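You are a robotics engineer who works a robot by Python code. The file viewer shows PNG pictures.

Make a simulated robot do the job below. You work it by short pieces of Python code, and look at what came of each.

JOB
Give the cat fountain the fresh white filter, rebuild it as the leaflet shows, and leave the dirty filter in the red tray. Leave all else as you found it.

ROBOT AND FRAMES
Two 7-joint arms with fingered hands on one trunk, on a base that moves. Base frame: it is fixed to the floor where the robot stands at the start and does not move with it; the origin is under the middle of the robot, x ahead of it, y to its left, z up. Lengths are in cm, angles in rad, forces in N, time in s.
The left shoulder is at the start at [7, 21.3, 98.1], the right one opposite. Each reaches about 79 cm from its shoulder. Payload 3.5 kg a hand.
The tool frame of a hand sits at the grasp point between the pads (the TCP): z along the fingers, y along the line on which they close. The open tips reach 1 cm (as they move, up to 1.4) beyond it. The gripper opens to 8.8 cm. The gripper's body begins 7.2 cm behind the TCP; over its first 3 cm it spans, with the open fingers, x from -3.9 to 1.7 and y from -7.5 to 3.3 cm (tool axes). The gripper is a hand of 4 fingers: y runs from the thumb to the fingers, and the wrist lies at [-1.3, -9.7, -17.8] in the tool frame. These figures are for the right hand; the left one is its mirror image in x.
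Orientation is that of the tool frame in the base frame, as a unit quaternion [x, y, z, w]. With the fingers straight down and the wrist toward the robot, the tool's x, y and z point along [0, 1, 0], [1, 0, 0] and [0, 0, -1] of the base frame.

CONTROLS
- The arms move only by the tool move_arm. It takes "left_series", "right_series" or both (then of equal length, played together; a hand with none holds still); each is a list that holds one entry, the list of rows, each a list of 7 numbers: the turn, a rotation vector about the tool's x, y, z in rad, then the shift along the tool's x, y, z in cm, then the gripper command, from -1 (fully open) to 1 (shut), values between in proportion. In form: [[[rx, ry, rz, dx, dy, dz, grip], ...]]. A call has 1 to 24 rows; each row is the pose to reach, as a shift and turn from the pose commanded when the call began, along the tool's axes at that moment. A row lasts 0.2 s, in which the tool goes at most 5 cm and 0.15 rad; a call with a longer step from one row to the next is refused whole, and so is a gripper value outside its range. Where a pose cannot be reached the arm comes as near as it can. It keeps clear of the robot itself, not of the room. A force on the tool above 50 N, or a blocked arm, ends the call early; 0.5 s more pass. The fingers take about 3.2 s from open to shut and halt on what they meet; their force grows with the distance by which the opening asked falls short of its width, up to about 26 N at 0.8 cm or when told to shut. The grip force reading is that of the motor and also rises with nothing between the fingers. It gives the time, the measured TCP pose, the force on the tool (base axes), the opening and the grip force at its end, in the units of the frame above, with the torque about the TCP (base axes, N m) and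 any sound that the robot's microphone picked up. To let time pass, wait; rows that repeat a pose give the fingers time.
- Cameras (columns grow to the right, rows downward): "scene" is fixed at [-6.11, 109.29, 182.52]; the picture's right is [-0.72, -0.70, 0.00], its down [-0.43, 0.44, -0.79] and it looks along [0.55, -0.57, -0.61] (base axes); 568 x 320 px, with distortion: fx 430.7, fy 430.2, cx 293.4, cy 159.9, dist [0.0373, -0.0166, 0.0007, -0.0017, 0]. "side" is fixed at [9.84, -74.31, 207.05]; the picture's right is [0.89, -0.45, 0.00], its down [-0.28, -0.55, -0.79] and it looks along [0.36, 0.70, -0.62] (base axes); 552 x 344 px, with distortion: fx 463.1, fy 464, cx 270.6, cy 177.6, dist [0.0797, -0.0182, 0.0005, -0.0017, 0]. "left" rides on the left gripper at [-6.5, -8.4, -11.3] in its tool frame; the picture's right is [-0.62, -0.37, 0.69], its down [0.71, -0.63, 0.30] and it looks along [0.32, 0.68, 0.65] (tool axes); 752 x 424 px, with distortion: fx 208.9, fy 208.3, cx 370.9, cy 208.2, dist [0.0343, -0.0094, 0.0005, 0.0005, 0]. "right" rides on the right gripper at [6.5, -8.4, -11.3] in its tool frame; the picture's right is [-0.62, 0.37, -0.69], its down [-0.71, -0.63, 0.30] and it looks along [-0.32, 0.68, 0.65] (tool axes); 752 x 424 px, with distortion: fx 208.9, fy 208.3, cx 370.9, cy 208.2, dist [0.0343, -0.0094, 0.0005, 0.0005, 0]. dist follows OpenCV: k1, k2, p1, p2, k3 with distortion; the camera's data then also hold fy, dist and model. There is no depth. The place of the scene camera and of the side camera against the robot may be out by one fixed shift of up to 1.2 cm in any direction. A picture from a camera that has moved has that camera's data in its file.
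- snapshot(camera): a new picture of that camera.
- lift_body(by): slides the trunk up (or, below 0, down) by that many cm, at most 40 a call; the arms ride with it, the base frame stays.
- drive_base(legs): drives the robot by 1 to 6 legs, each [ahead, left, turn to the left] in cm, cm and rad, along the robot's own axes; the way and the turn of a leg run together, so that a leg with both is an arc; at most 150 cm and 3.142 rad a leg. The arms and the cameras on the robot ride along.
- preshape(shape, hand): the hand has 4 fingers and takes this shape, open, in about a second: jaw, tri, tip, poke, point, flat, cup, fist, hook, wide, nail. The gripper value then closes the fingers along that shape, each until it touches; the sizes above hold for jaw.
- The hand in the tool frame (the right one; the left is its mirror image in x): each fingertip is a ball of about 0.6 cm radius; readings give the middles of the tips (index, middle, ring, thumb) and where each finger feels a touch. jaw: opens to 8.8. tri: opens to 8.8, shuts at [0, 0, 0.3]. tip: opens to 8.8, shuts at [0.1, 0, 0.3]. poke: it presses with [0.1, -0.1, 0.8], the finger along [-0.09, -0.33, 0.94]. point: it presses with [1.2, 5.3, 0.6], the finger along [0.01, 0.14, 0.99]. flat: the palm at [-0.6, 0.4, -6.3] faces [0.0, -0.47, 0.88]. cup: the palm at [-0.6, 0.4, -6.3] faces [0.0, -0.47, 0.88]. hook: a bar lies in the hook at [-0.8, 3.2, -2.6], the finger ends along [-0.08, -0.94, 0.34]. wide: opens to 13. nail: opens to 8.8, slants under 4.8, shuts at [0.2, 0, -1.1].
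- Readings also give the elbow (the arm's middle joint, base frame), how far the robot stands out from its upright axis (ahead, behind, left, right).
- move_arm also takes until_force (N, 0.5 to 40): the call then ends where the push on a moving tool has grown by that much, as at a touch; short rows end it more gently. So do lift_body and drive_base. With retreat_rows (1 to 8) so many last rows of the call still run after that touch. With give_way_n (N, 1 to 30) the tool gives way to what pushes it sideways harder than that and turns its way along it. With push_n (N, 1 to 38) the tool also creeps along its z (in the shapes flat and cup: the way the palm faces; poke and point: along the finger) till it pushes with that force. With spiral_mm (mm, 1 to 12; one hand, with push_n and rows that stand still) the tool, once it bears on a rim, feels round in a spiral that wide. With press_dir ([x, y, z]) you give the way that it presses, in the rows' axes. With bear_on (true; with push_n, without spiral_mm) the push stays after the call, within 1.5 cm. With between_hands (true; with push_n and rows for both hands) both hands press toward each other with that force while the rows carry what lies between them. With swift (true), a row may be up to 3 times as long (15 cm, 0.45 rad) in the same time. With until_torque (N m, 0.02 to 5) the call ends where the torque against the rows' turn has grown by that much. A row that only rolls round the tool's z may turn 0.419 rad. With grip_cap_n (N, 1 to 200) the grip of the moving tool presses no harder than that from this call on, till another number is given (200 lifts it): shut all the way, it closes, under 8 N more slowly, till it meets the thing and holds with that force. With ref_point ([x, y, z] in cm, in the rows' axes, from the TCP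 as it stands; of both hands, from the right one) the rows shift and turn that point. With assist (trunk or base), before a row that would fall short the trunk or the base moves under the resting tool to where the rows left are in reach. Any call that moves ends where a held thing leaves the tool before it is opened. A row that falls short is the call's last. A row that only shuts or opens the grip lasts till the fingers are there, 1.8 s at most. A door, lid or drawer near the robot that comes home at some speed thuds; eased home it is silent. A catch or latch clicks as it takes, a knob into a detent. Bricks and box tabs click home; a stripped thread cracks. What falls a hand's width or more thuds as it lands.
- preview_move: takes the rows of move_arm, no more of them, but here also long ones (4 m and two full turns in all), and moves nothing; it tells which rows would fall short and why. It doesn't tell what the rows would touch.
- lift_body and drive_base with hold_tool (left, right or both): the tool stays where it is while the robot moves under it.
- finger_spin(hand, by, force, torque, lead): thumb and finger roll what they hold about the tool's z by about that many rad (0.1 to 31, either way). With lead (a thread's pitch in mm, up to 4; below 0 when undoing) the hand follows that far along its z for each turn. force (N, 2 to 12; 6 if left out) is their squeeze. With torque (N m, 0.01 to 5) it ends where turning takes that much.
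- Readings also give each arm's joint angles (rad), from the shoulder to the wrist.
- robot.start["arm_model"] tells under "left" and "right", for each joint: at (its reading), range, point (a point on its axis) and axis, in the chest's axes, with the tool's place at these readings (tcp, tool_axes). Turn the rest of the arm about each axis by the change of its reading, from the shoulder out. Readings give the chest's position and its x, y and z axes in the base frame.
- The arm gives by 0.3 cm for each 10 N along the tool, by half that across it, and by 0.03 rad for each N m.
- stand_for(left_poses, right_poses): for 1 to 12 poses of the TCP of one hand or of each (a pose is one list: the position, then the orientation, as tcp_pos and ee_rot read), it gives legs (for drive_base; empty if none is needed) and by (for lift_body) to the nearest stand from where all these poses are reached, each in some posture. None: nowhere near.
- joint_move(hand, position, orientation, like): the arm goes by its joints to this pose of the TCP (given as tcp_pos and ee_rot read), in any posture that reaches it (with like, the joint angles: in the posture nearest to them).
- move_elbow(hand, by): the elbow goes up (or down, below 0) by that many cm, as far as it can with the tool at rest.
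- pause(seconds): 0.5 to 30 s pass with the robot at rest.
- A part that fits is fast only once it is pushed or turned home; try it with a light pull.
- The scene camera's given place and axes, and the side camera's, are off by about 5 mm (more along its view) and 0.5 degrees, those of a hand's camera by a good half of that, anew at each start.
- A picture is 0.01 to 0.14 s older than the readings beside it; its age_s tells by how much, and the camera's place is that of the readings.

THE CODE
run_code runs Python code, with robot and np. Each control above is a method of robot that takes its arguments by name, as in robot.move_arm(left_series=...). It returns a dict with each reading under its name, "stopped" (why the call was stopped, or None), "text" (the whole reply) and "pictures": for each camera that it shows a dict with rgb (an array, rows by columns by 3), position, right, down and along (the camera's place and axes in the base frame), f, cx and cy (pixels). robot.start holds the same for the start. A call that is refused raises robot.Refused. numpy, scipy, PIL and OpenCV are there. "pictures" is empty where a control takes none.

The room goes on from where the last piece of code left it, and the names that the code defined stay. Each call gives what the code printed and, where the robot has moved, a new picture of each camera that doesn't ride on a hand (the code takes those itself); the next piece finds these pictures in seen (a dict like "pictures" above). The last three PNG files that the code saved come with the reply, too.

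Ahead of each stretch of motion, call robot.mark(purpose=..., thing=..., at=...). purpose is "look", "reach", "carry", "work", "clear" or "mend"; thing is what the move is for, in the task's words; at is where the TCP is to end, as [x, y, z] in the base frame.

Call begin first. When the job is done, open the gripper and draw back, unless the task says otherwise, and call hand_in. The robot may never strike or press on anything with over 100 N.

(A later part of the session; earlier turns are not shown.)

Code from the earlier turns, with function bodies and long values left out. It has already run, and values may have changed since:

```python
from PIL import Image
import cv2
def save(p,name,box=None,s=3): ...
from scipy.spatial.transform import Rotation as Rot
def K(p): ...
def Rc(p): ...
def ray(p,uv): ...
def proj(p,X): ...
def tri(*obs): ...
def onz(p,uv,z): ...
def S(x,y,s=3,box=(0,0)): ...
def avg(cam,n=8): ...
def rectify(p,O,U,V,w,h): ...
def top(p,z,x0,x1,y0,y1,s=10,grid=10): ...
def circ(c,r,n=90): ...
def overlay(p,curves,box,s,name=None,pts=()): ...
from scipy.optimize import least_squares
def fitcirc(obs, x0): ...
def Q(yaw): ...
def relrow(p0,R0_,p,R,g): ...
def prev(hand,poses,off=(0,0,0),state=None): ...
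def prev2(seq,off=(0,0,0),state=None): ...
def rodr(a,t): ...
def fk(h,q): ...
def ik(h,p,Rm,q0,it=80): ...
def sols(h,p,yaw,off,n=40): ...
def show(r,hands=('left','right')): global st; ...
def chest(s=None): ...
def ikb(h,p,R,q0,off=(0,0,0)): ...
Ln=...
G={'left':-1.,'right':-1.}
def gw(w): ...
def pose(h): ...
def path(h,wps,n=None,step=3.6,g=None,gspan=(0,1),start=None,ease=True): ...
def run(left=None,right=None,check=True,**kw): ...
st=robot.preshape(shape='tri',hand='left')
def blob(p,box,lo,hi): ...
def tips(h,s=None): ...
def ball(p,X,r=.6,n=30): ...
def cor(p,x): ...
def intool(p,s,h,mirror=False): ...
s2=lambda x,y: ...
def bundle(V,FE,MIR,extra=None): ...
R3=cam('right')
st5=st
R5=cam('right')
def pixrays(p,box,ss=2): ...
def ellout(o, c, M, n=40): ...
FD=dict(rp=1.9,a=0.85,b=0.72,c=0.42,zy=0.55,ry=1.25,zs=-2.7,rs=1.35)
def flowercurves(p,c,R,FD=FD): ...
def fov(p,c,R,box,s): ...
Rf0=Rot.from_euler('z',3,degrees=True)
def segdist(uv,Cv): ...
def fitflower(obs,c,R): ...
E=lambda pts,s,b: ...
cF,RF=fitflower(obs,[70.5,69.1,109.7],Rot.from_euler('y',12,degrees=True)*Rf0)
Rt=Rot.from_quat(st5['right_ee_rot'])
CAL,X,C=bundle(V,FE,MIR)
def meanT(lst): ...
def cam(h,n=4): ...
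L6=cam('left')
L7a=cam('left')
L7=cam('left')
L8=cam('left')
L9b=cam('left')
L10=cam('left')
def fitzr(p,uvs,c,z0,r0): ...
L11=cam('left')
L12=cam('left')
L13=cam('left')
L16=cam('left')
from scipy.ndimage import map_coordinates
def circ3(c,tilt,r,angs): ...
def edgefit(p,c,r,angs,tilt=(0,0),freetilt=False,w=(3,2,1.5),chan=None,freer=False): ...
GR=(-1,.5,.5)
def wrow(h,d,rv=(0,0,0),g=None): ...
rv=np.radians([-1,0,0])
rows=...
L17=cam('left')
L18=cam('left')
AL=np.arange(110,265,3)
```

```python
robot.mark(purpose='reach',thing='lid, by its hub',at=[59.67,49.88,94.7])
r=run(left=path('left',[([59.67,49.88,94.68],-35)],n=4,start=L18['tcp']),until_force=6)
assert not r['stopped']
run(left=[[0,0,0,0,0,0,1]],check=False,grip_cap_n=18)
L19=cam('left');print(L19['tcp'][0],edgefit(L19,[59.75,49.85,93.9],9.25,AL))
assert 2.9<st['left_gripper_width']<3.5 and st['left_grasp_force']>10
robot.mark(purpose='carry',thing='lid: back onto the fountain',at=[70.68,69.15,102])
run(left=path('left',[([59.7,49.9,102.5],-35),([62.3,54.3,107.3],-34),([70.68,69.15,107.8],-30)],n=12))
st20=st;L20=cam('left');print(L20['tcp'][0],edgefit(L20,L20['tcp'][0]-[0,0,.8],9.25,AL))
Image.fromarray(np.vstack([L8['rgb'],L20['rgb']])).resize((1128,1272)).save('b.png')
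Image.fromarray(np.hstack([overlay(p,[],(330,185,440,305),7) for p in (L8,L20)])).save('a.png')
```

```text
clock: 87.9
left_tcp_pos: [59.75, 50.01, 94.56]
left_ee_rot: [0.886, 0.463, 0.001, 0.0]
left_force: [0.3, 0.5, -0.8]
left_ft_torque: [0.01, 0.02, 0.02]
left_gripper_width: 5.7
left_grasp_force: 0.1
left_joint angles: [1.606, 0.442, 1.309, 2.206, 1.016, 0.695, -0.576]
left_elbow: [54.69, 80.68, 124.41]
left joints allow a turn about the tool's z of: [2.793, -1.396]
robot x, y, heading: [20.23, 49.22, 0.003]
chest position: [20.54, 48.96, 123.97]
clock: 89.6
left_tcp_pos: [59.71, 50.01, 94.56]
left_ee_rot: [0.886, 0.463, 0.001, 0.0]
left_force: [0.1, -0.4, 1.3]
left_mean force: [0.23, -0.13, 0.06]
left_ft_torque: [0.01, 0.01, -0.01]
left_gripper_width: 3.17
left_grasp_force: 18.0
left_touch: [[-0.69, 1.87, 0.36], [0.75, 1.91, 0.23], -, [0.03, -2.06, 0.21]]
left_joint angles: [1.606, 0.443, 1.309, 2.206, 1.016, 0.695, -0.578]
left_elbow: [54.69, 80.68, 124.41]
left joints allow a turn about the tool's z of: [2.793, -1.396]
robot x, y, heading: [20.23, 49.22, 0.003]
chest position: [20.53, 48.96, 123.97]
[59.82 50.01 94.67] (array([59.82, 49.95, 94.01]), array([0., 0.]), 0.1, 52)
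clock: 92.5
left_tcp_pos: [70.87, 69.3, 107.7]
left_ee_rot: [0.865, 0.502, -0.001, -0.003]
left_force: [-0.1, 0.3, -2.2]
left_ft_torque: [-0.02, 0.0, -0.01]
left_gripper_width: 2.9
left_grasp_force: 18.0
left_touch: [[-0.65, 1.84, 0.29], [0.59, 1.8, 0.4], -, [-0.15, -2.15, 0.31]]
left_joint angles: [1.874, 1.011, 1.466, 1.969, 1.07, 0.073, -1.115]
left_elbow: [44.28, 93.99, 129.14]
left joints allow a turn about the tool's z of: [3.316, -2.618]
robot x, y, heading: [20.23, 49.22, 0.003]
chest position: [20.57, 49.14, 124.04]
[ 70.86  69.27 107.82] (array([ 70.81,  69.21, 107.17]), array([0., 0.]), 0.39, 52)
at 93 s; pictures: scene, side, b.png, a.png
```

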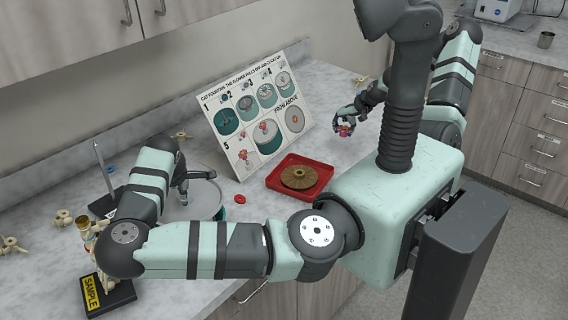

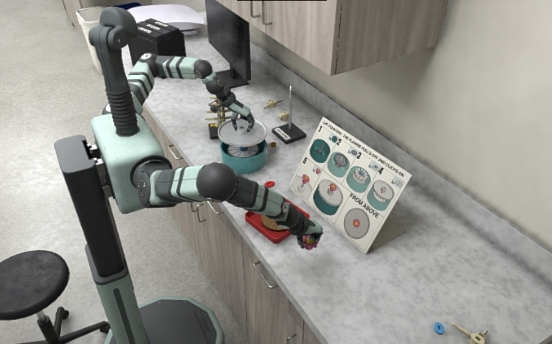

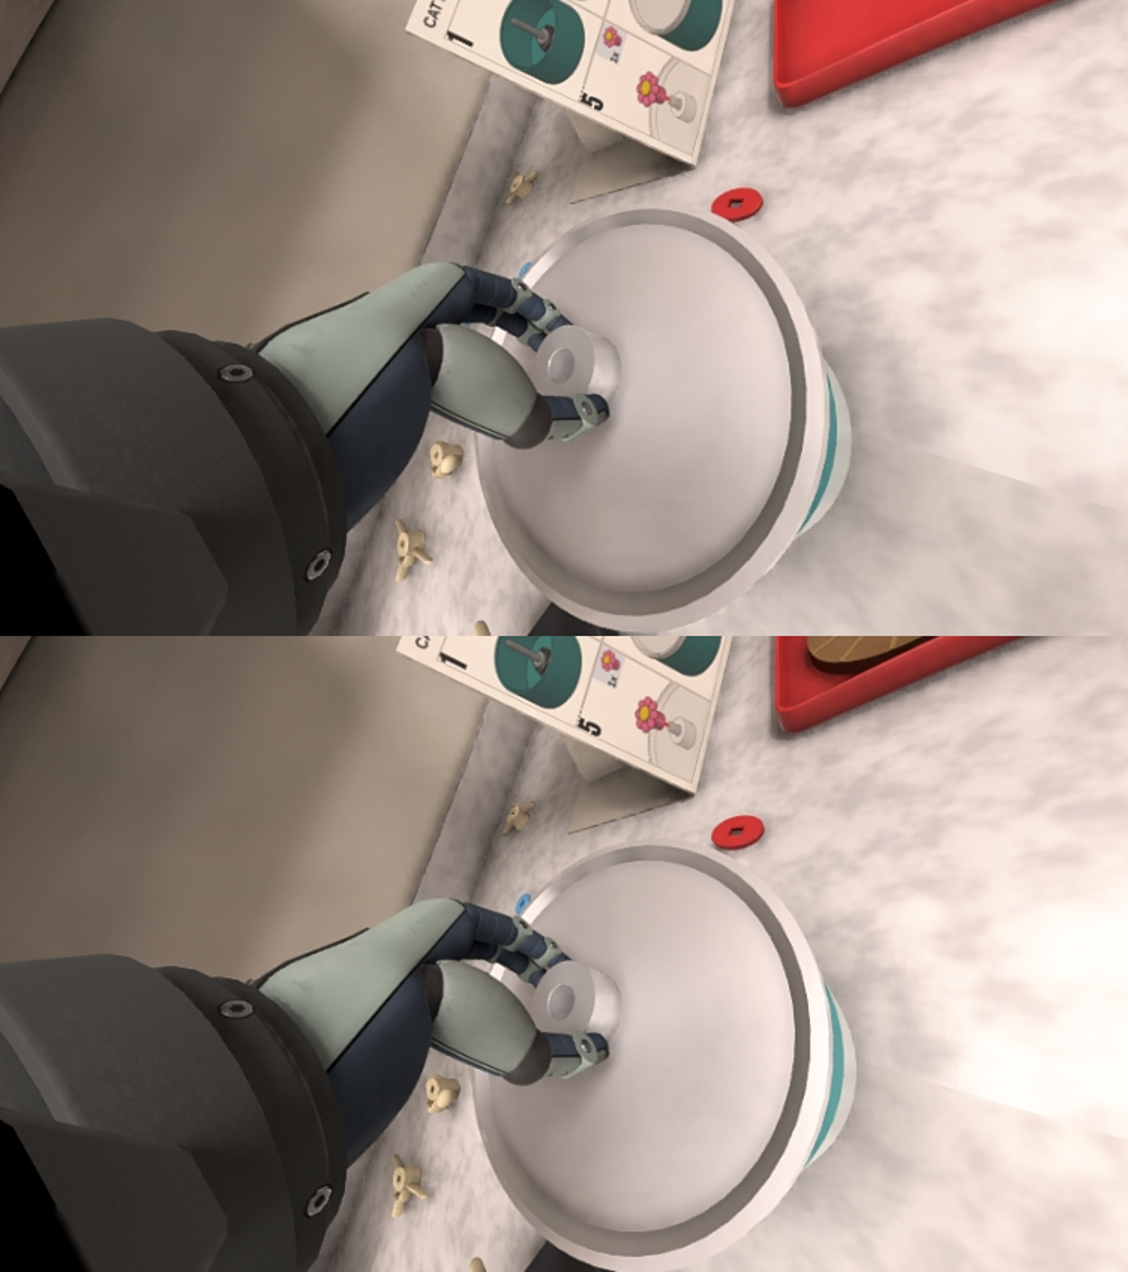

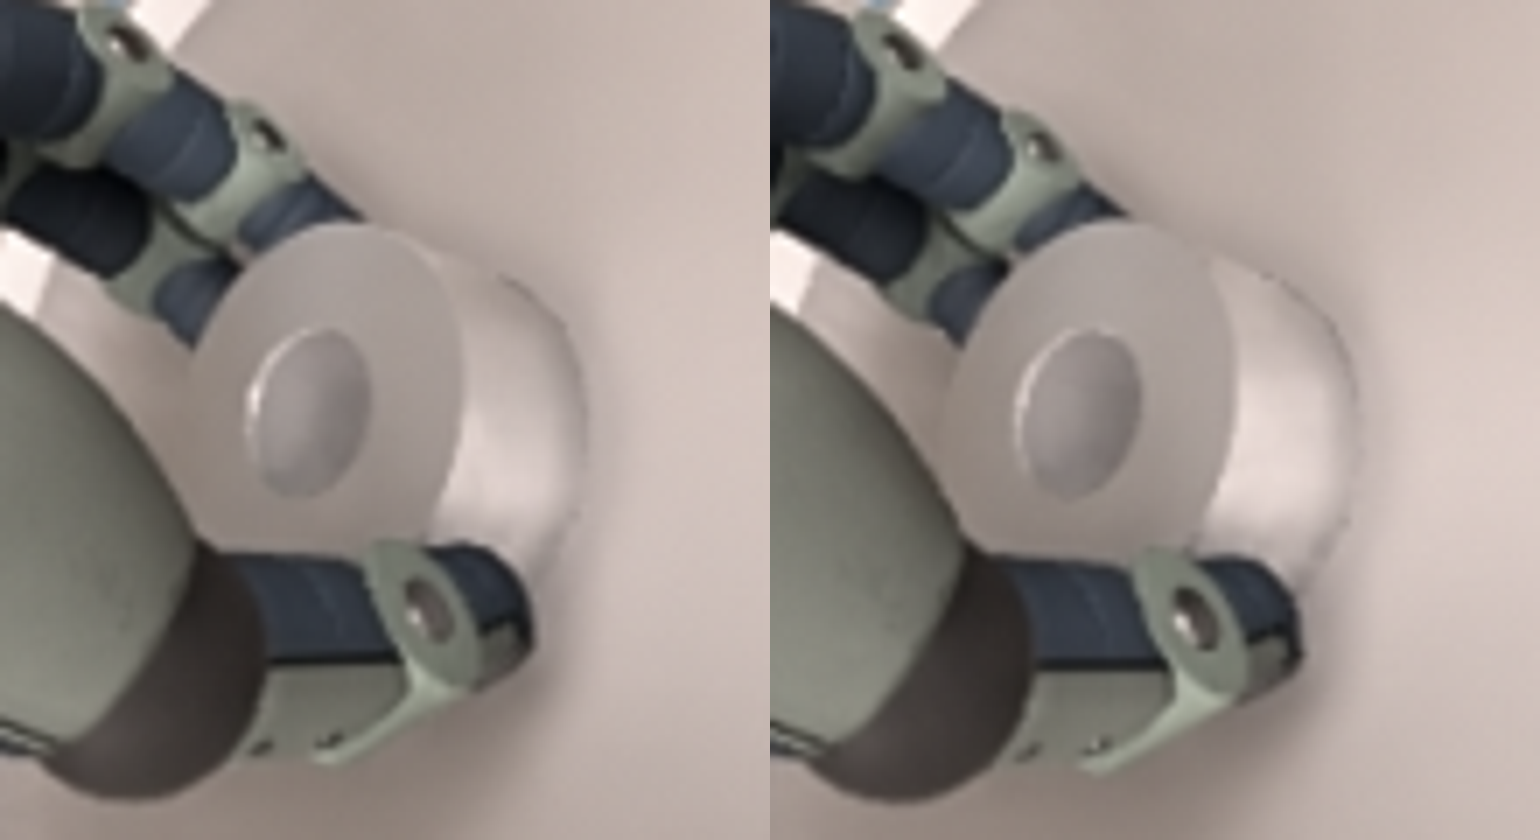

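```python
AL2=np.r_[np.arange(75,300,3)]
for nm,p in (('L7',L7),('L8',L8),('L20',L20)):
    print(nm,edgefit(p,p['tcp'][0]-[0,0,.8],9.25,AL2,freetilt=True))
TLp,TRp,BLp=X['leafTL'],X['leafTR'],X['leafBL']
def shift(a,b):
    a=cv2.cvtColor(a,cv2.COLOR_RGB2GRAY).astype(np.float32);b=cv2.cvtColor(b,cv2.COLOR_RGB2GRAY).astype(np.float32)
    cc,W=cv2.findTransformECC(a,b,np.eye(2,3,dtype=np.float32),cv2.MOTION_TRANSLATION,(3,200,1e-6),None,5);return W[:,2],cc
for nm,p in (('L7',L7),('L8',L8),('L20',L20)):
    out=[]
    for (x0,x1,y0,y1,z) in [(70,76,47.5,51.7,92.7),(60,68,43,50,92.3),(58,63,50,57,92.3)]:
        d,cc=shift(top(L6,z,x0,x1,y0,y1,s=20,grid=0),top(p,z,x0,x1,y0,y1,s=20,grid=0));out.append((np.round(-d[::-1]/20,2),round(cc,2)))
    print(nm,out)
for nm,p in (('L8',L8),('L20',L20),('L16',L16),('L10',L10)):
    angs=np.arange(165,200,2.);rs=np.arange(9.15,9.9,.01);o=[]
    for a in angs:
        uv=proj(p,np.c_[70.7+rs*np.cos(np.radians(a)),69.1+rs*np.sin(np.radians(a)),100.15+0*rs])
        v=map_coordinates(p['rgb'].astype(float)@np.array(GR),[uv[:,1],uv[:,0]],order=3);o.append(rs[np.argmin(np.gradient(v))])
    print(nm,'bowl near edge radius about (70.7,69.1)',np.round(np.median(o),2),np.polyfit(np.radians(angs-180),o,1))
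```

```text
L7 (array([ 70.66,  69.11, 101.25]), array([ 0.07, -0.12]), 0.09, 74)
L8 (array([ 70.43,  68.91, 107.76]), array([-0.06,  0.31]), 0.09, 73)
L20 (array([ 70.81,  69.18, 107.11]), array([1.16, 0.38]), 0.1, 74)
L7 [(array([ 0.02, -0.05], dtype=float32), 0.98), (array([0.49, 0.62], dtype=float32), 0.47), (array([ 0.02, -0.03], dtype=float32), 0.99)]
L8 [(array([ 0.03, -0.18], dtype=float32), 0.99), (array([ 0.  , -0.15], dtype=float32), 0.96), (array([-0.01, -0.11], dtype=float32), 0.78)]
L20 [(array([ 0.14, -0.03], dtype=float32), 1.0), (array([ 0.16, -0.03], dtype=float32), 0.9), (array([ 0.16, -0.01], dtype=float32), 0.63)]
L8 bowl near edge radius about (70.7,69.1) 9.53 [-0.01  9.53]
L20 bowl near edge radius about (70.7,69.1) 9.34 [0.01 9.34]
L16 bowl near edge radius about (70.7,69.1) 9.43 [-0.03  9.43]
L10 bowl near edge radius about (70.7,69.1) 9.38 [0.06 9.38]
at 93 s; pictures: none, as the robot has not moved
```

```python
robot.mark(purpose='carry',thing='lid: down the pipe onto the bowl',at=[70.8,69.2,101.9])
rv=np.radians([-1.1,-.35,0])
rows=[wrow('left',[-.02,-.05,-d],rv) for d in (0.4,0.8,1.2,1.6,2.1,2.6,3.1,3.6,4.1,4.6,5.0,5.35,5.65,5.9,6.15,6.4,6.65)]
run(left=rows,until_force=8)
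st21=st;L21=cam('left');print(L21['tcp'][0],edgefit(L21,L21['tcp'][0]-[0,0,.7],9.25,AL2,freetilt=True))
Image.fromarray(np.vstack([L7['rgb'],L21['rgb']])).resize((1128,1272)).save('b.png')
Image.fromarray(np.hstack([overlay(p,[],(330,185,440,305),7) for p in (L7,L21)])).save('a.png')
```

```text
clock: 96.7
left_tcp_pos: [70.85, 69.12, 101.71]
left_ee_rot: [0.866, 0.501, -0.004, 0.009]
left_force: [0.3, 0.9, -0.4]
left_ft_torque: [0.03, 0.05, -0.02]
left_gripper_width: 2.99
left_grasp_force: 18.4
left_touch: [[-0.76, 1.82, 0.29], [0.63, 1.79, 0.29], -, [0.01, -2.16, 0.13]]
left_joint angles: [1.747, 1.037, 1.384, 1.977, 0.892, 0.182, -1.192]
left_elbow: [44.25, 94.27, 126.69]
left joints allow a turn about the tool's z of: [3.316, -4.363]
robot x, y, heading: [20.23, 49.22, 0.003]
chest position: [20.54, 49.15, 124.03]
stopped in row 17 (left hand): the force on the tool changed by as much as was asked; the commanded pose now lies on the row's line, as far along as the tool got
[ 70.96  69.2  101.79] (array([ 70.88,  69.15, 101.13]), array([-0.06,  0.  ]), 0.09, 74)
at 97 s; pictures: scene, side, b.png, a.png
```

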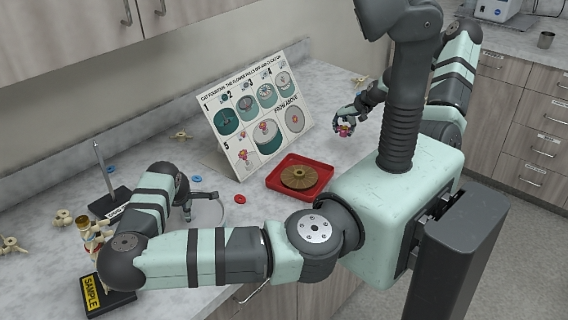

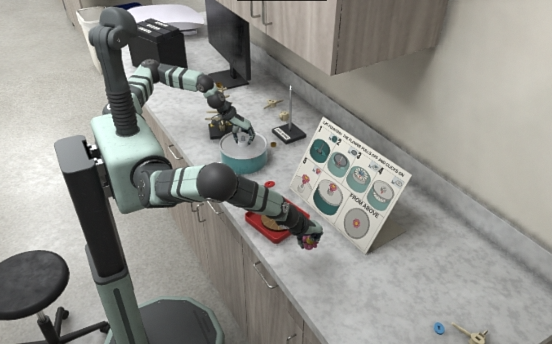

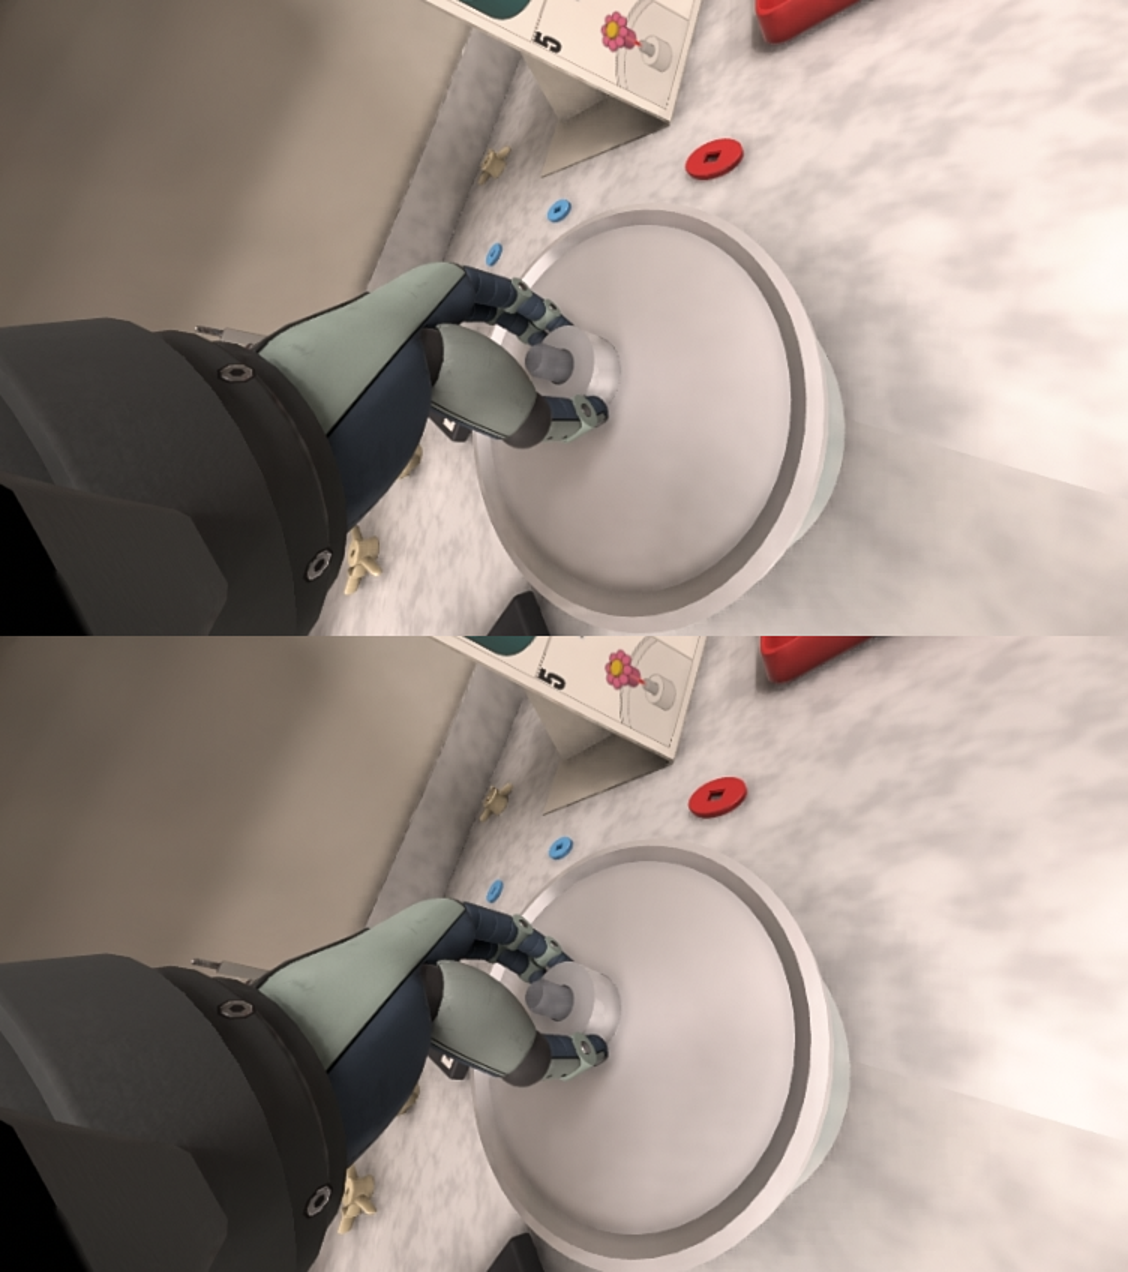

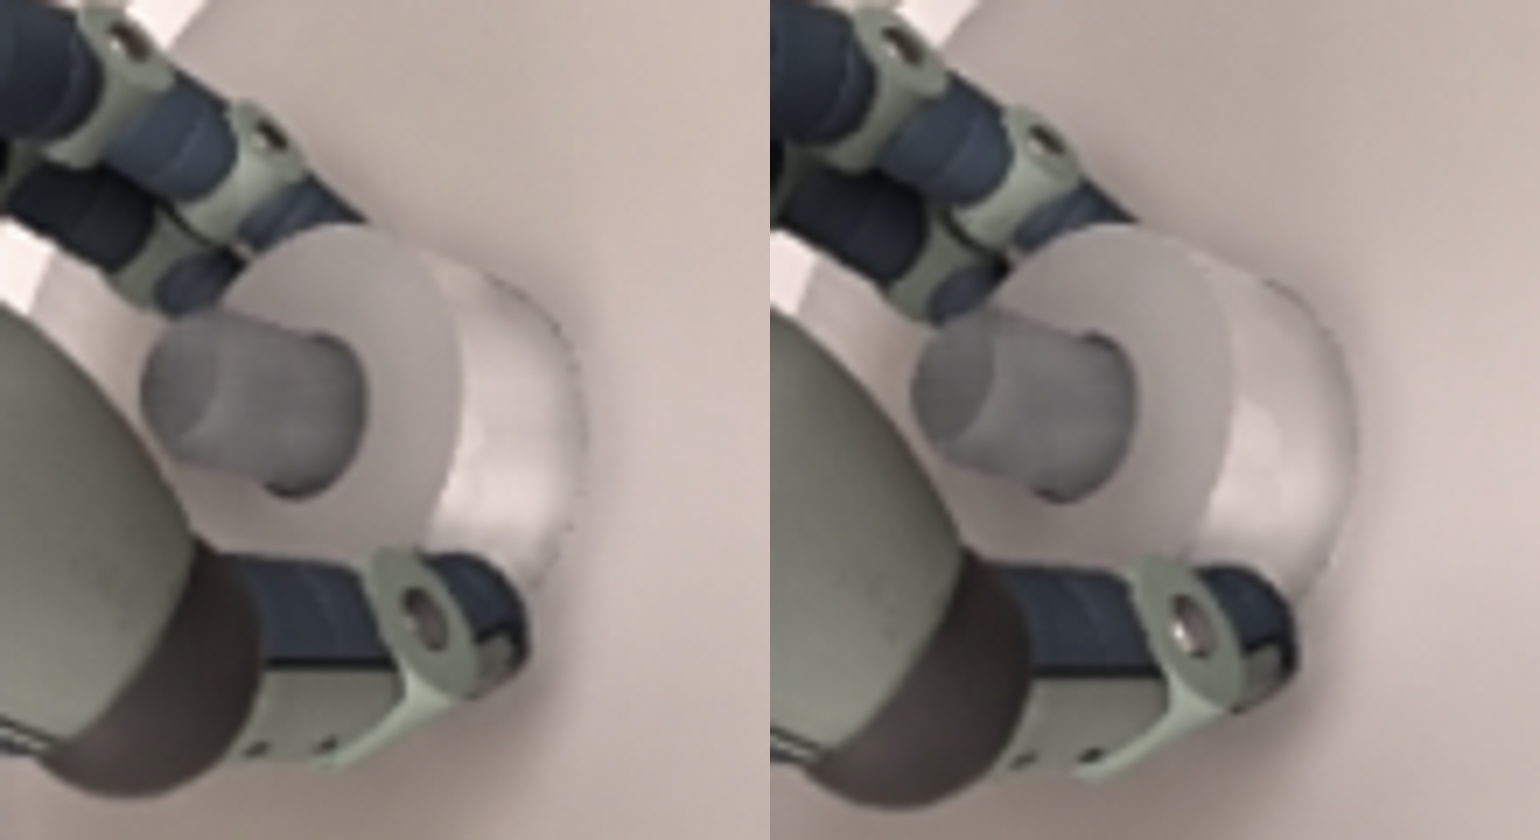

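```python
def occluded(o,Xs,c,R,skip,FD):
    M=R.as_matrix();ol=(o-c)@M;Xl=(Xs-c)@M;occ=np.zeros(len(Xs),bool)
    for k in range(8):
        if k==skip:continue
        Z=Rot.from_euler('z',45*k,degrees=True).as_matrix();sc_=np.array([FD['a'],FD['b'],FD['c']])*1.12
        a=(ol@Z-[FD['rp'],0,0])/sc_;b=(Xl@Z-[FD['rp'],0,0])/sc_;d=b-a;t=np.clip(-(d@a)/(d*d).sum(1),0,1)
        occ|=np.linalg.norm(a+t[:,None]*d,axis=1)<1
    d=ol-Xl;d/=np.linalg.norm(d,axis=1)[:,None]
    for t in np.arange(0.1,6,.1):
        q=Xl+t*d;rr=np.hypot(q[:,0],q[:,1])
        if skip!='y':occ|=(rr<FD['ry']+.08)&(q[:,2]<FD['zy']+.05)&(q[:,2]>0)
        occ|=(rr<FD['rs']-.01)&(q[:,2]<=0)&(q[:,2]>FD['zs'])
    return occ
def autoflower(views,c,R,FD,freed=(),fixpose=False,w=(2.5,2,1.5,1.2)):
    c=np.array(c,float);FD=dict(FD)
    def allpts(p,c,R,FD):
        pet,y,sb=flowercurves(p,c,R,FD);return pet+[y,sb]
    for wi in w:
        D=[]
        for p,mask in views:
            im=p['rgb'].astype(float);cv=allpts(p,c,R,FD);o=np.array(p['position'])
            vis=np.concatenate([~occluded(o,x,c,R,k,FD) for x,k in zip(cv,list(range(8))+['y','s'])])
            uvs=[proj(p,x) for x in cv];t=np.vstack([np.gradient(u,axis=0) for u in uvs]);uv=np.vstack(uvs);t/=np.linalg.norm(t,axis=1)[:,None];n=np.c_[t[:,1],-t[:,0]]
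            if mask is not None: vis&=mask[np.clip(uv[:,1].round().astype(int),0,423),uv[:,0].round().astype(int)]==0
            s=np.arange(-wi,wi+.01,.1)
            def samp(o_):
                q=uv[:,None]+n[:,None]*(s+o_)[None,:,None]
                return np.stack([map_coordinates(im[...,k],[q[...,1],q[...,0]],order=3,mode='nearest') for k in range(3)],-1)
            g=np.linalg.norm(samp(.6)-samp(-.6),axis=-1);i=g.argmax(1);ok=vis&(i>0)&(i<len(s)-1)&(g.max(1)>12)&(uv[:,1]>2)
            D.append((p,ok,(uv+n*s[i][:,None])[ok],n[ok]))
        def f(x):
            F2=dict(FD);F2.update(zip(freed,x[6:]))
            r=[((proj(p,np.vstack(allpts(p,x[:3],Rot.from_rotvec(x[3:6])*R,F2))[ok])-pts)*n).sum(1) for p,ok,pts,n in D]
            if fixpose:r.append(x[3:5]*1e4)
            return np.concatenate(r)
        res=least_squares(f,np.r_[c,0,0,0,[FD[k] for k in freed]],loss='soft_l1',f_scale=.25);c=res.x[:3];R=Rot.from_rotvec(res.x[3:6])*R;FD.update(zip(freed,res.x[6:]))
    print('med',np.median(np.abs(res.fun)).round(2),len(res.fun));return c,R,FD
mask=np.zeros((424,752),np.uint8)
cv2.fillPoly(mask,[np.array([S(x,y,6,(270,160)) for x,y in [(350,640),(390,590),(500,590),(640,605),(680,520),(745,445),(1000,300),(1000,900),(350,900)]]).round().astype(np.int32)],255)
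c3,R3f,FD3=autoflower([(R3,mask)],[70.45,69.1,105.15],Rf0,FD,freed=('a','b','c','zy','ry','zs'),fixpose=True);print(c3,R3f.as_euler('xyz',degrees=True),FD3)
c3,R3f,_=autoflower([(R3,mask)],c3,R3f,FD3);print(c3,R3f.as_euler('xyz',degrees=True))
R22=cam('right');p22,Q22=R22['tcp']
cT=Rt.inv().apply(cF-np.array(st5['right_tcp_pos']));RT=Rt.inv()*RF
c22,R22f,_=autoflower([(R22,mask)],p22+Q22.apply(cT),Q22*RT,FD3)
cT=Q22.inv().apply(c22-p22);RT=Q22.inv()*R22f
print('in tool',cT,RT.apply([0,0,1]),np.degrees(np.arccos(-RT.apply([0,0,1])[2])),'stem bottom',cT+RT.apply([0,0,FD3['zs']]))
FD.update(FD3)
Image.fromarray(np.hstack([fov(R3,c3,R3f,(320,195,400,275),7),fov(R22,c22,R22f,(320,195,400,275),7),fov(L13,c22,R22f,(305,0,375,70),8)])).save('a.png')
```

```text
med 0.13 138
[ 70.59  69.15 105.17] [-0.    0.   -1.63] {'rp': 1.9, 'a': np.float64(0.8559855330971627), 'b': np.float64(0.8068227903344792), 'c': np.float64(0.47129847968038835), 'zy': np.float64(0.5446034655506694), 'ry': np.float64(1.2047369788539244), 'zs': np.float64(-2.5752568859213887), 'rs': 1.33}
med 0.14 126
[ 70.59  69.15 105.17] [-0.17  0.06 -1.67]
med 0.19 129
in tool [-0.28  0.23 -1.08] [-0.16  0.01 -0.99] 9.520445953972212 stem bottom [0.14 0.2  1.46]
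at 97 s; pictures: a.png
```

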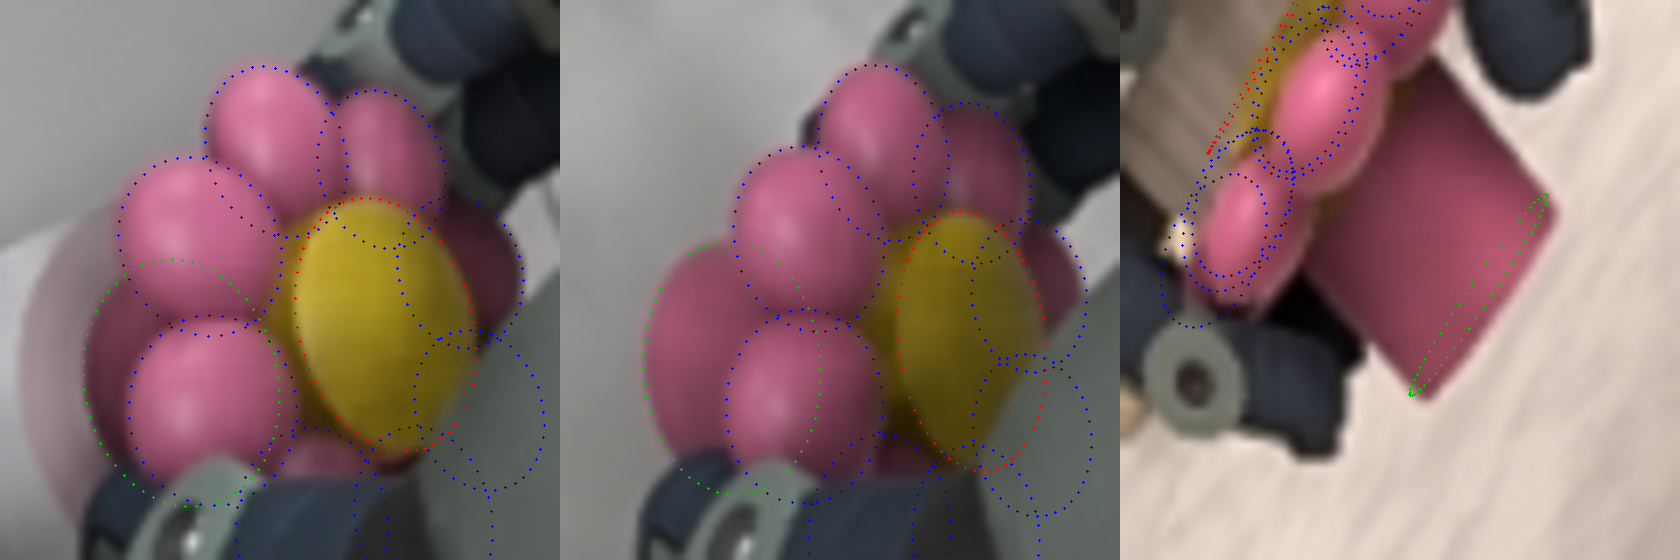

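```python
def upright(Rq,RT):
    a=(Rq*RT).apply([0,0,1]);v=np.cross(a,[0,0,1]);return Rot.from_rotvec(v/np.linalg.norm(v)*np.arccos(a[2]))*Rq
Rg=upright(Q(70.5),RT);sbT=cT+RT.apply([0,0,FD['zs']])
pg=np.array([70.6,69.13,105.6])-Rg.apply(sbT);print(pg)
def both():
    rl=path('left',[([70.8,69.2,105.3],-30),([68.5,71.3,107.8],-31),([53,84.5,110.5],-35)],n=11)
    rr=path('right',[([68.5,45,108.5],45),(pg+[-.3,-4,1.2],Rg),(pg,Rg)],n=21)
    return rl+[rl[-1]]*10,rr
rl,rr=both()
t=robot.preview_move(left_series=[rl+[rl[-1]]],right_series=[rr+[relrow(*pose('right'),pg-[0,0,3.5],Rg,1)]])['text'];print(t)
assert 'every row is in reach' in t
robot.mark(purpose='clear',thing='lid',at=[53,84.5,110.5])
run(left=[[0,0,0,0,0,0,gw(5.8)]],check=False)
robot.mark(purpose='carry',thing='flower: back onto the pipe (the left hand draws back)',at=[float(x) for x in pg-[0,0,3]])
rl,rr=both();run(left=rl,right=rr)
st23=st;R23=cam('right');L23=cam('left');p23,Q23=R23['tcp']
c23,R23f,_=autoflower([(R23,mask)],p23+Q23.apply(cT),Q23*RT,FD)
print(p23,'flower',c23,R23f.as_euler('xyz',degrees=True),'stem bottom',c23+R23f.apply([0,0,FD['zs']]))
for nm,p in (('R3',R3),('R5',R5),('R23',R23)):print(nm,'lid',edgefit(p,[70.6,69.12,101.25],9.25,np.arange(100,300,3),w=(4,3,2,1.5)))
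save(R23,'a.png',(270,160,450,330),6);save(L23,'b.png',(300,80,400,175),11)
```

```text
[ 70.43  68.96 107.07]
every row is in reach
left fingertips at the last pose, as now bent (base frame): [[54.2, 82.6, 110.1], [55.0, 83.8, 110.1], [53.8, 86.4, 115.9], [50.9, 86.0, 110.2]]
right fingertips at the last pose, as now bent (base frame): [[70.5, 71.4, 103.1], [71.8, 70.5, 103.3], [71.4, 68.2, 109.2], [69.8, 67.0, 103.2]]
clock: 98.1
left_tcp_pos: [70.77, 69.04, 101.52]
left_ee_rot: [0.865, 0.501, -0.002, 0.01]
left_force: [-0.8, -0.2, 0.4]
left_mean force: [0.28, 0.2, 0.38]
left_ft_torque: [0.03, 0.0, -0.02]
left_gripper_width: 5.79
left_grasp_force: 0.0
left_joint angles: [1.745, 1.037, 1.384, 1.979, 0.887, 0.183, -1.194]
left_elbow: [44.24, 94.44, 126.64]
left joints allow a turn about the tool's z of: [3.316, -4.363]
robot x, y, heading: [20.23, 49.22, 0.003]
chest position: [20.53, 49.15, 124.04]
clock: 103.5
left_tcp_pos: [52.94, 84.46, 110.59]
left_ee_rot: [0.888, 0.46, -0.005, 0.002]
left_force: [-0.8, 0.4, -1.0]
left_ft_torque: [0.03, -0.01, 0.03]
left_gripper_width: 5.8
left_grasp_force: 0.0
left_joint angles: [2.075, 1.794, 1.66, 2.316, 1.412, -0.351, -1.525]
left_elbow: [23.55, 99.83, 122.79]
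right_tcp_pos: [70.37, 68.73, 106.86]
right_ee_rot: [0.169, 0.982, -0.008, 0.083]
right_force: [-0.8, -0.3, 0.0]
right_ft_torque: [-0.01, 0.0, 0.02]
right_gripper_width: 3.21
right_grasp_force: 6.2
right_touch: [[0.44, 2.85, -0.98], [-0.71, 2.22, -0.29], -, [0.01, -2.06, -0.78]]
right_joint angles: [2.215, -0.304, 0.803, 1.344, 0.204, -0.255, -0.829]
right_elbow: [50.5, 38.58, 139.26]
left joints allow a turn about the tool's z of: [0.524, -0.349]
right joints allow a turn about the tool's z of: [0.175, -0.698]
robot x, y, heading: [20.23, 49.22, 0.003]
chest position: [20.42, 49.41, 124.2]
med 0.21 126
[ 70.52  68.81 107.04] flower [ 70.66  68.96 108.17] [ 0.07  0.15 39.5 ] stem bottom [ 70.65  68.96 105.6 ]
R3 lid (array([ 70.58,  69.11, 101.25]), array([0., 0.]), 0.1, 66)
R5 lid (array([ 70.59,  69.02, 101.35]), array([0., 0.]), 0.1, 66)
R23 lid (array([ 70.64,  69.11, 101.24]), array([0., 0.]), 0.09, 66)
at 104 s; pictures: scene, side, a.png, b.png
```

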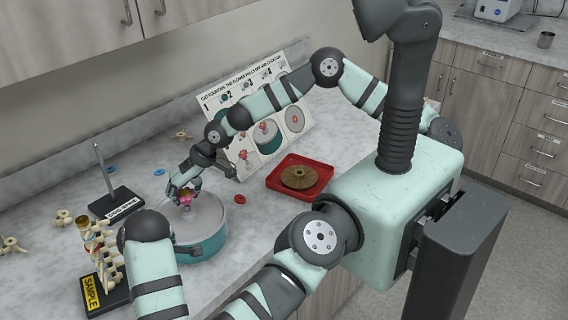

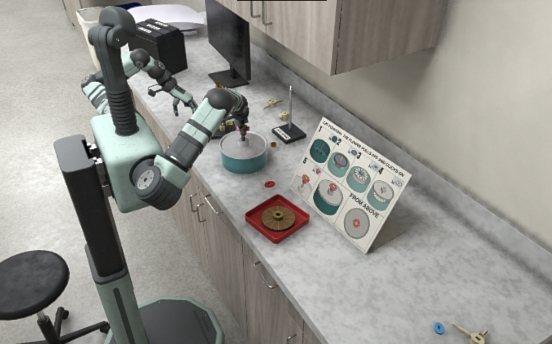

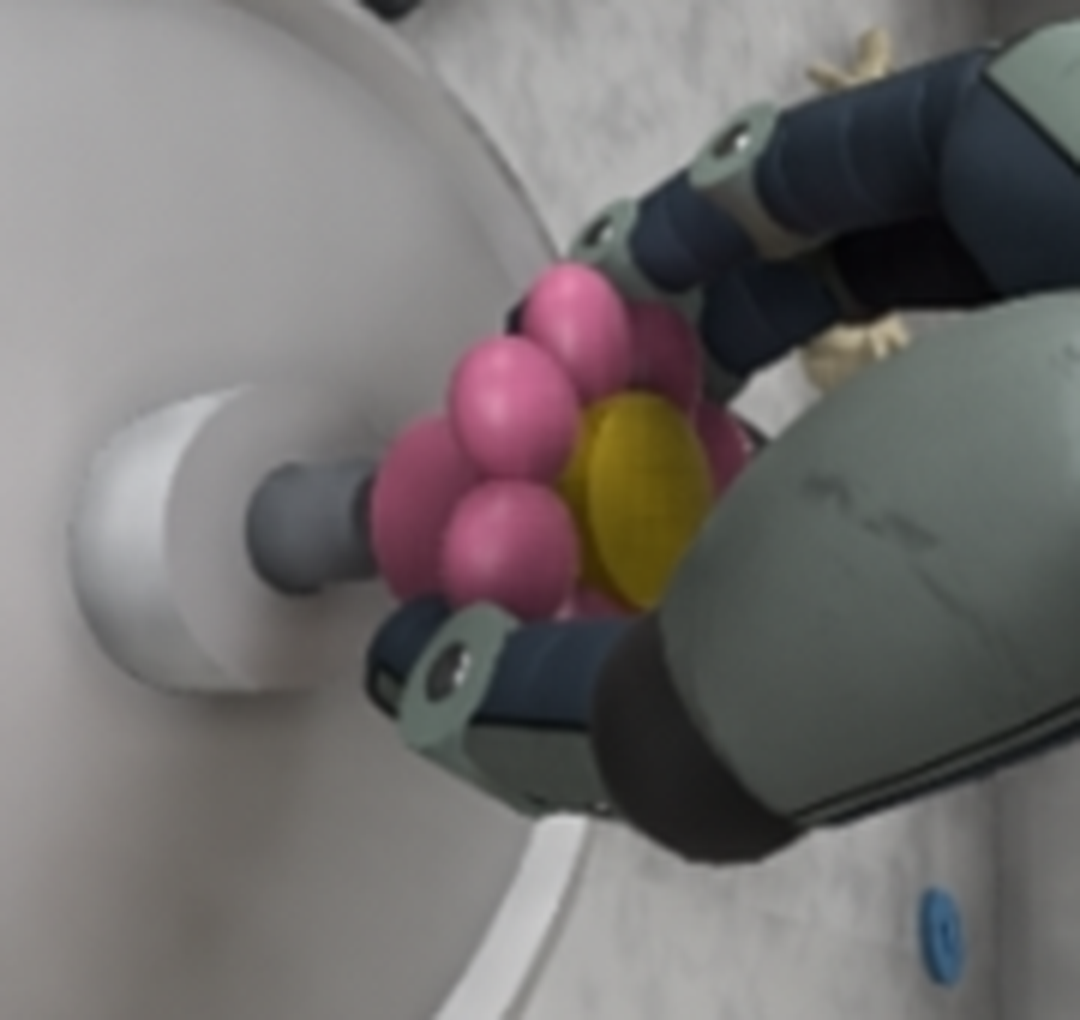

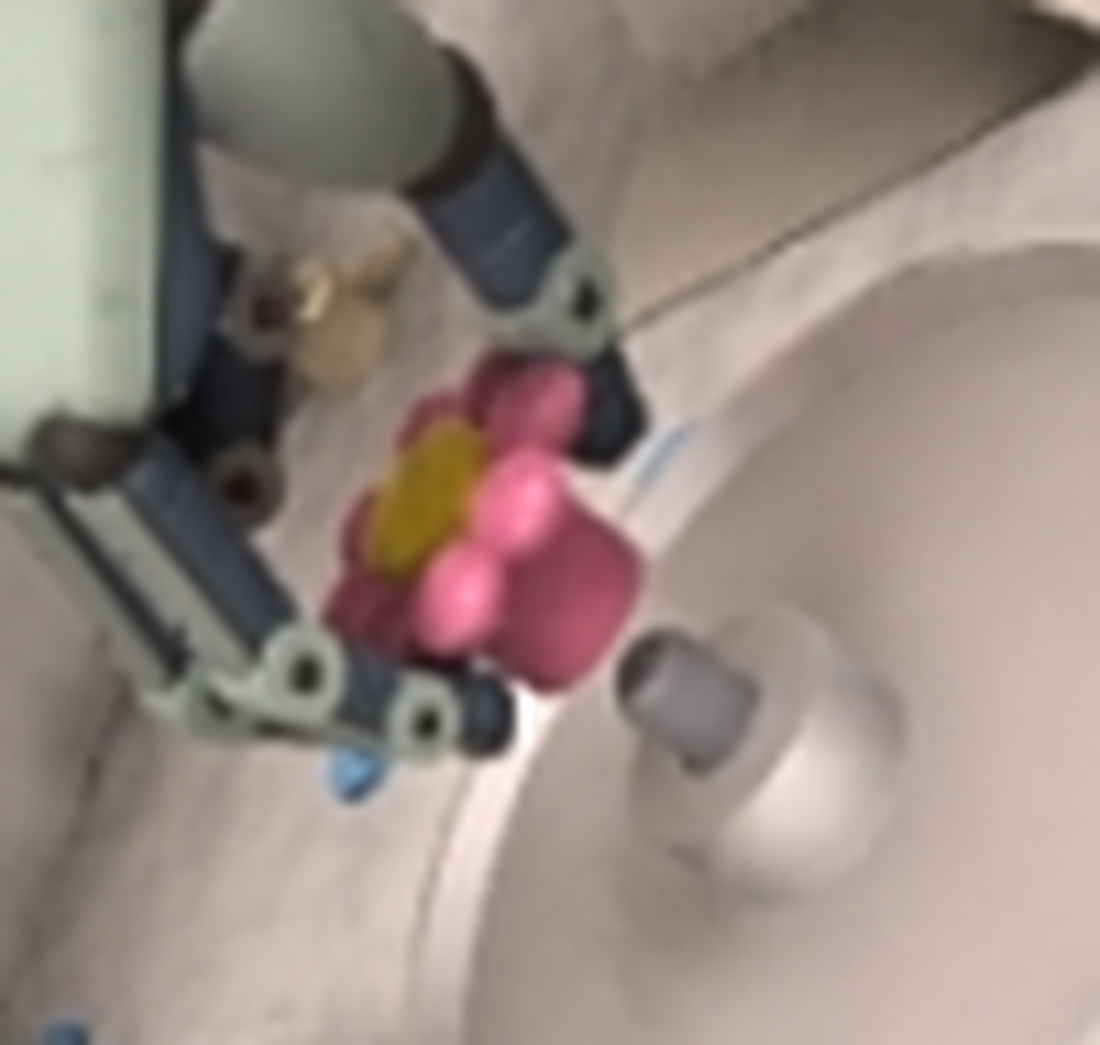

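```python
robot.mark(purpose='work',thing='flower: press it onto the pipe till it clicks',at=[70.45,68.95,103.8])
rows=[wrow('right',[0,.18,-d]) for d in (0.4,0.8,1.2,1.55,1.9,2.25,2.55,2.8,3.0,3.2,3.4)]
run(right=rows,until_force=14)
def look():
    global Rn,Ln
    Rn=cam('right');Ln=cam('left');print(Rn['tcp'][0],st['right_fingertips'])
    save(Rn,'a.png',(270,160,450,330),6);save(Ln,'b.png',(310,85,400,175),11)
look()
cn,Rnf,_=autoflower([(Rn,mask)],[70.65,69.14,105.2],R23f,FD,w=(4,3,2,1.5,1.2));print(cn,Rnf.as_euler('xyz',degrees=True),edgefit(Rn,[70.6,69.12,101.25],9.25,np.arange(100,300,3),w=(4,3,2,1.5)))
```

```text
clock: 106.1
right_tcp_pos: [70.33, 68.97, 103.78]
right_ee_rot: [0.168, 0.982, -0.006, 0.084]
right_force: [-3.6, -1.4, 3.9]
right_ft_torque: [0.09, -0.09, 0.02]
right_gripper_width: 3.21
right_grasp_force: 9.3
right_touch: [[0.46, 2.72, -1.15], [-0.44, 2.71, -0.89], -, [-0.11, -2.16, -1.19]]
right_joint angles: [2.117, -0.311, 0.815, 1.321, 0.241, -0.194, -0.888]
right_elbow: [51.7, 38.91, 136.66]
right joints allow a turn about the tool's z of: [0.175, -0.698]
robot x, y, heading: [20.23, 49.22, 0.003]
chest position: [20.31, 49.24, 124.12]
heard: snap
[ 70.42  69.05 103.75] [[0.73, 2.25, 0.28], [-0.69, 1.9, 0.28], [-2.04, -0.25, -5.49], [-0.01, -1.93, 0.12]]
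med 0.19 132
[ 70.53  69.14 105.1 ] [ 0.85  1.72 38.87] (array([ 70.54,  69.1 , 101.11]), array([0., 0.]), 0.1, 67)
at 106 s; pictures: scene, side, a.png, b.png
```

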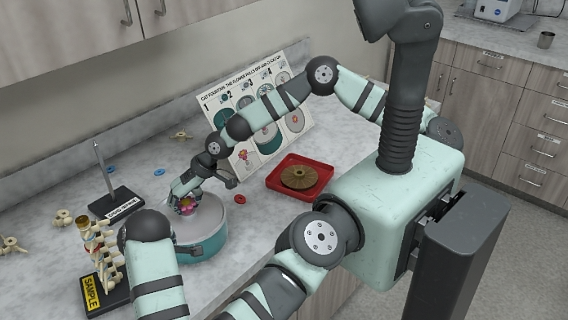

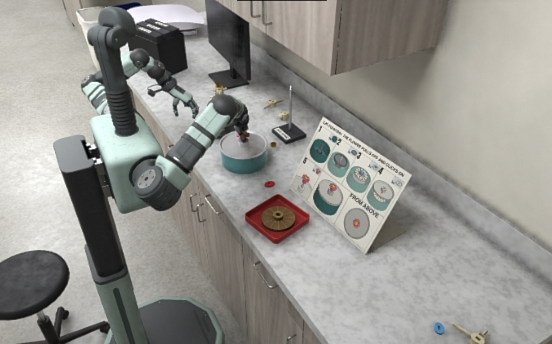

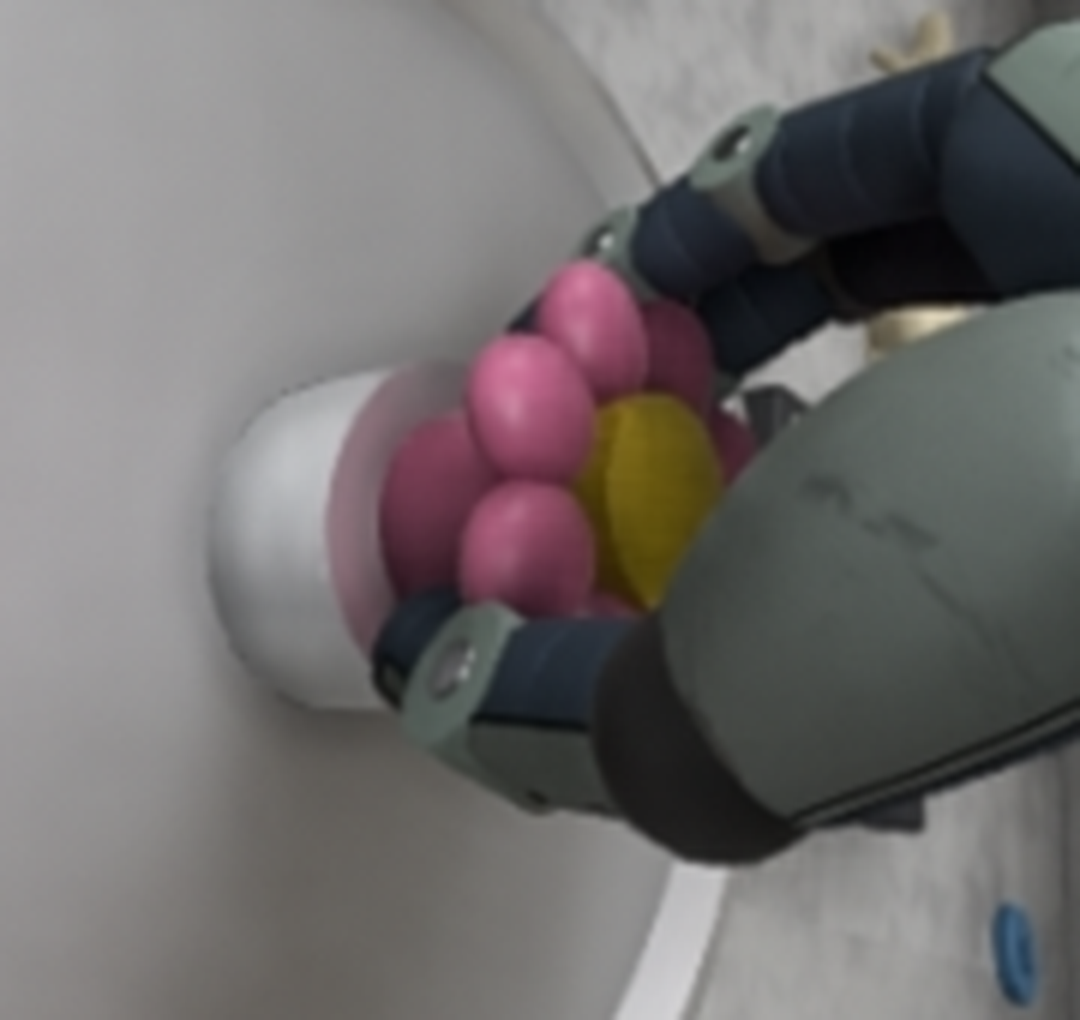

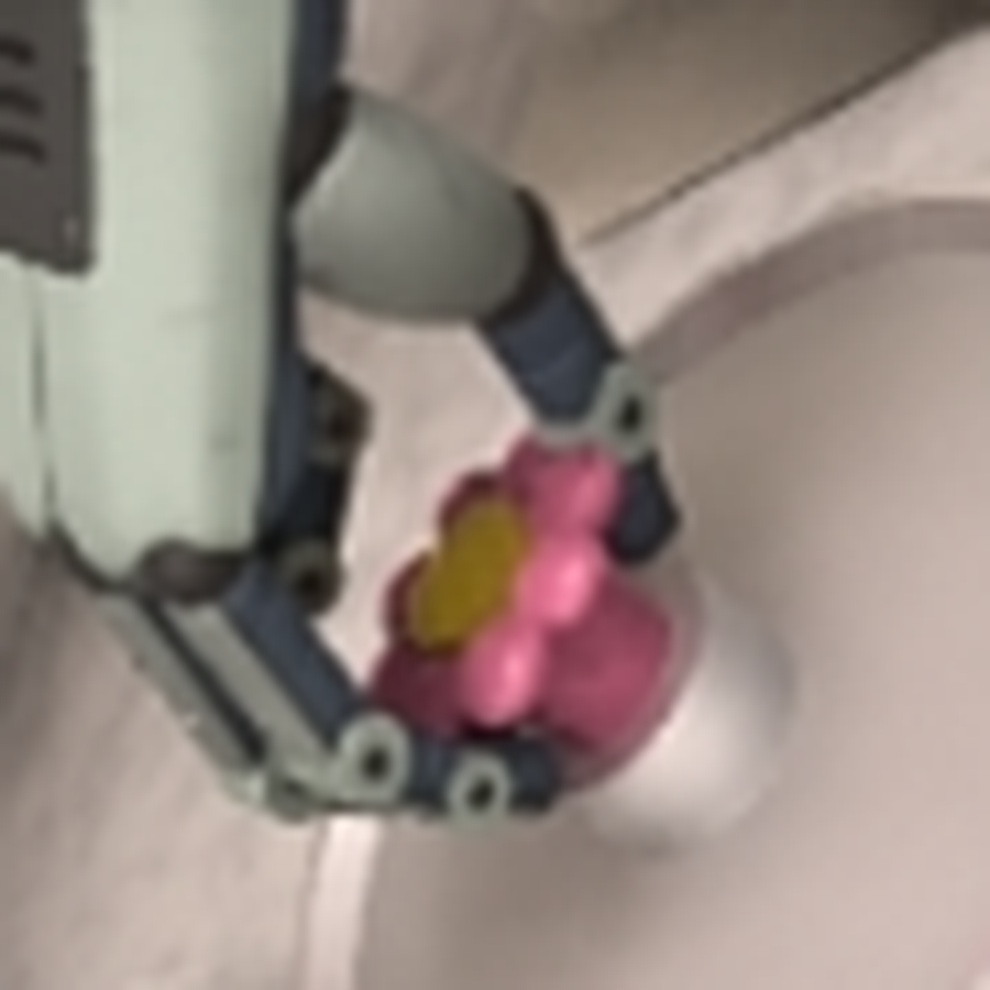

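```python
robot.mark(purpose='work',thing='flower: check it with a light pull',at=[70.35,68.97,104.1])
rows=[wrow('right',[-.06,-.02,d]) for d in (0.12,0.24,0.36,0.36,0.36)]
run(right=rows,check=False)
look()
cn,Rnf,_=autoflower([(Rn,mask)],cn,Rnf,FD,w=(4,3,2,1.5,1.2));print(cn,Rnf.as_euler('xyz',degrees=True),edgefit(Rn,[70.6,69.12,101.25],9.25,np.arange(100,300,3),w=(4,3,2,1.5)))
```

```text
clock: 107.2
right_tcp_pos: [70.3, 69.0, 103.69]
right_ee_rot: [0.168, 0.982, -0.006, 0.083]
right_force: [-3.2, 0.5, -1.9]
right_mean force: [-2.04, 1.73, -0.79]
right_ft_torque: [0.05, -0.1, 0.04]
right_gripper_width: 3.07
right_grasp_force: 8.4
right_touch: [[0.38, 2.72, -1.15], [-0.7, 1.43, 0.2], -, [-0.06, -2.18, -0.99]]
right_joint angles: [2.126, -0.305, 0.817, 1.337, 0.241, -0.188, -0.887]
right_elbow: [51.55, 38.74, 136.98]
right joints allow a turn about the tool's z of: [0.175, -0.698]
robot x, y, heading: [20.23, 49.23, 0.003]
chest position: [20.33, 49.39, 124.03]
[ 70.31  68.98 103.87] [[0.73, 2.25, 0.28], [-0.71, 1.83, 0.3], [-2.04, -0.25, -5.49], [-0.08, -1.93, 0.27]]
med 0.21 132
[ 70.47  69.11 105.2 ] [-0.17 -0.05 38.75] (array([ 70.56,  69.08, 101.22]), array([0., 0.]), 0.1, 67)
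at 107 s; pictures: scene, side, a.png, b.png
```

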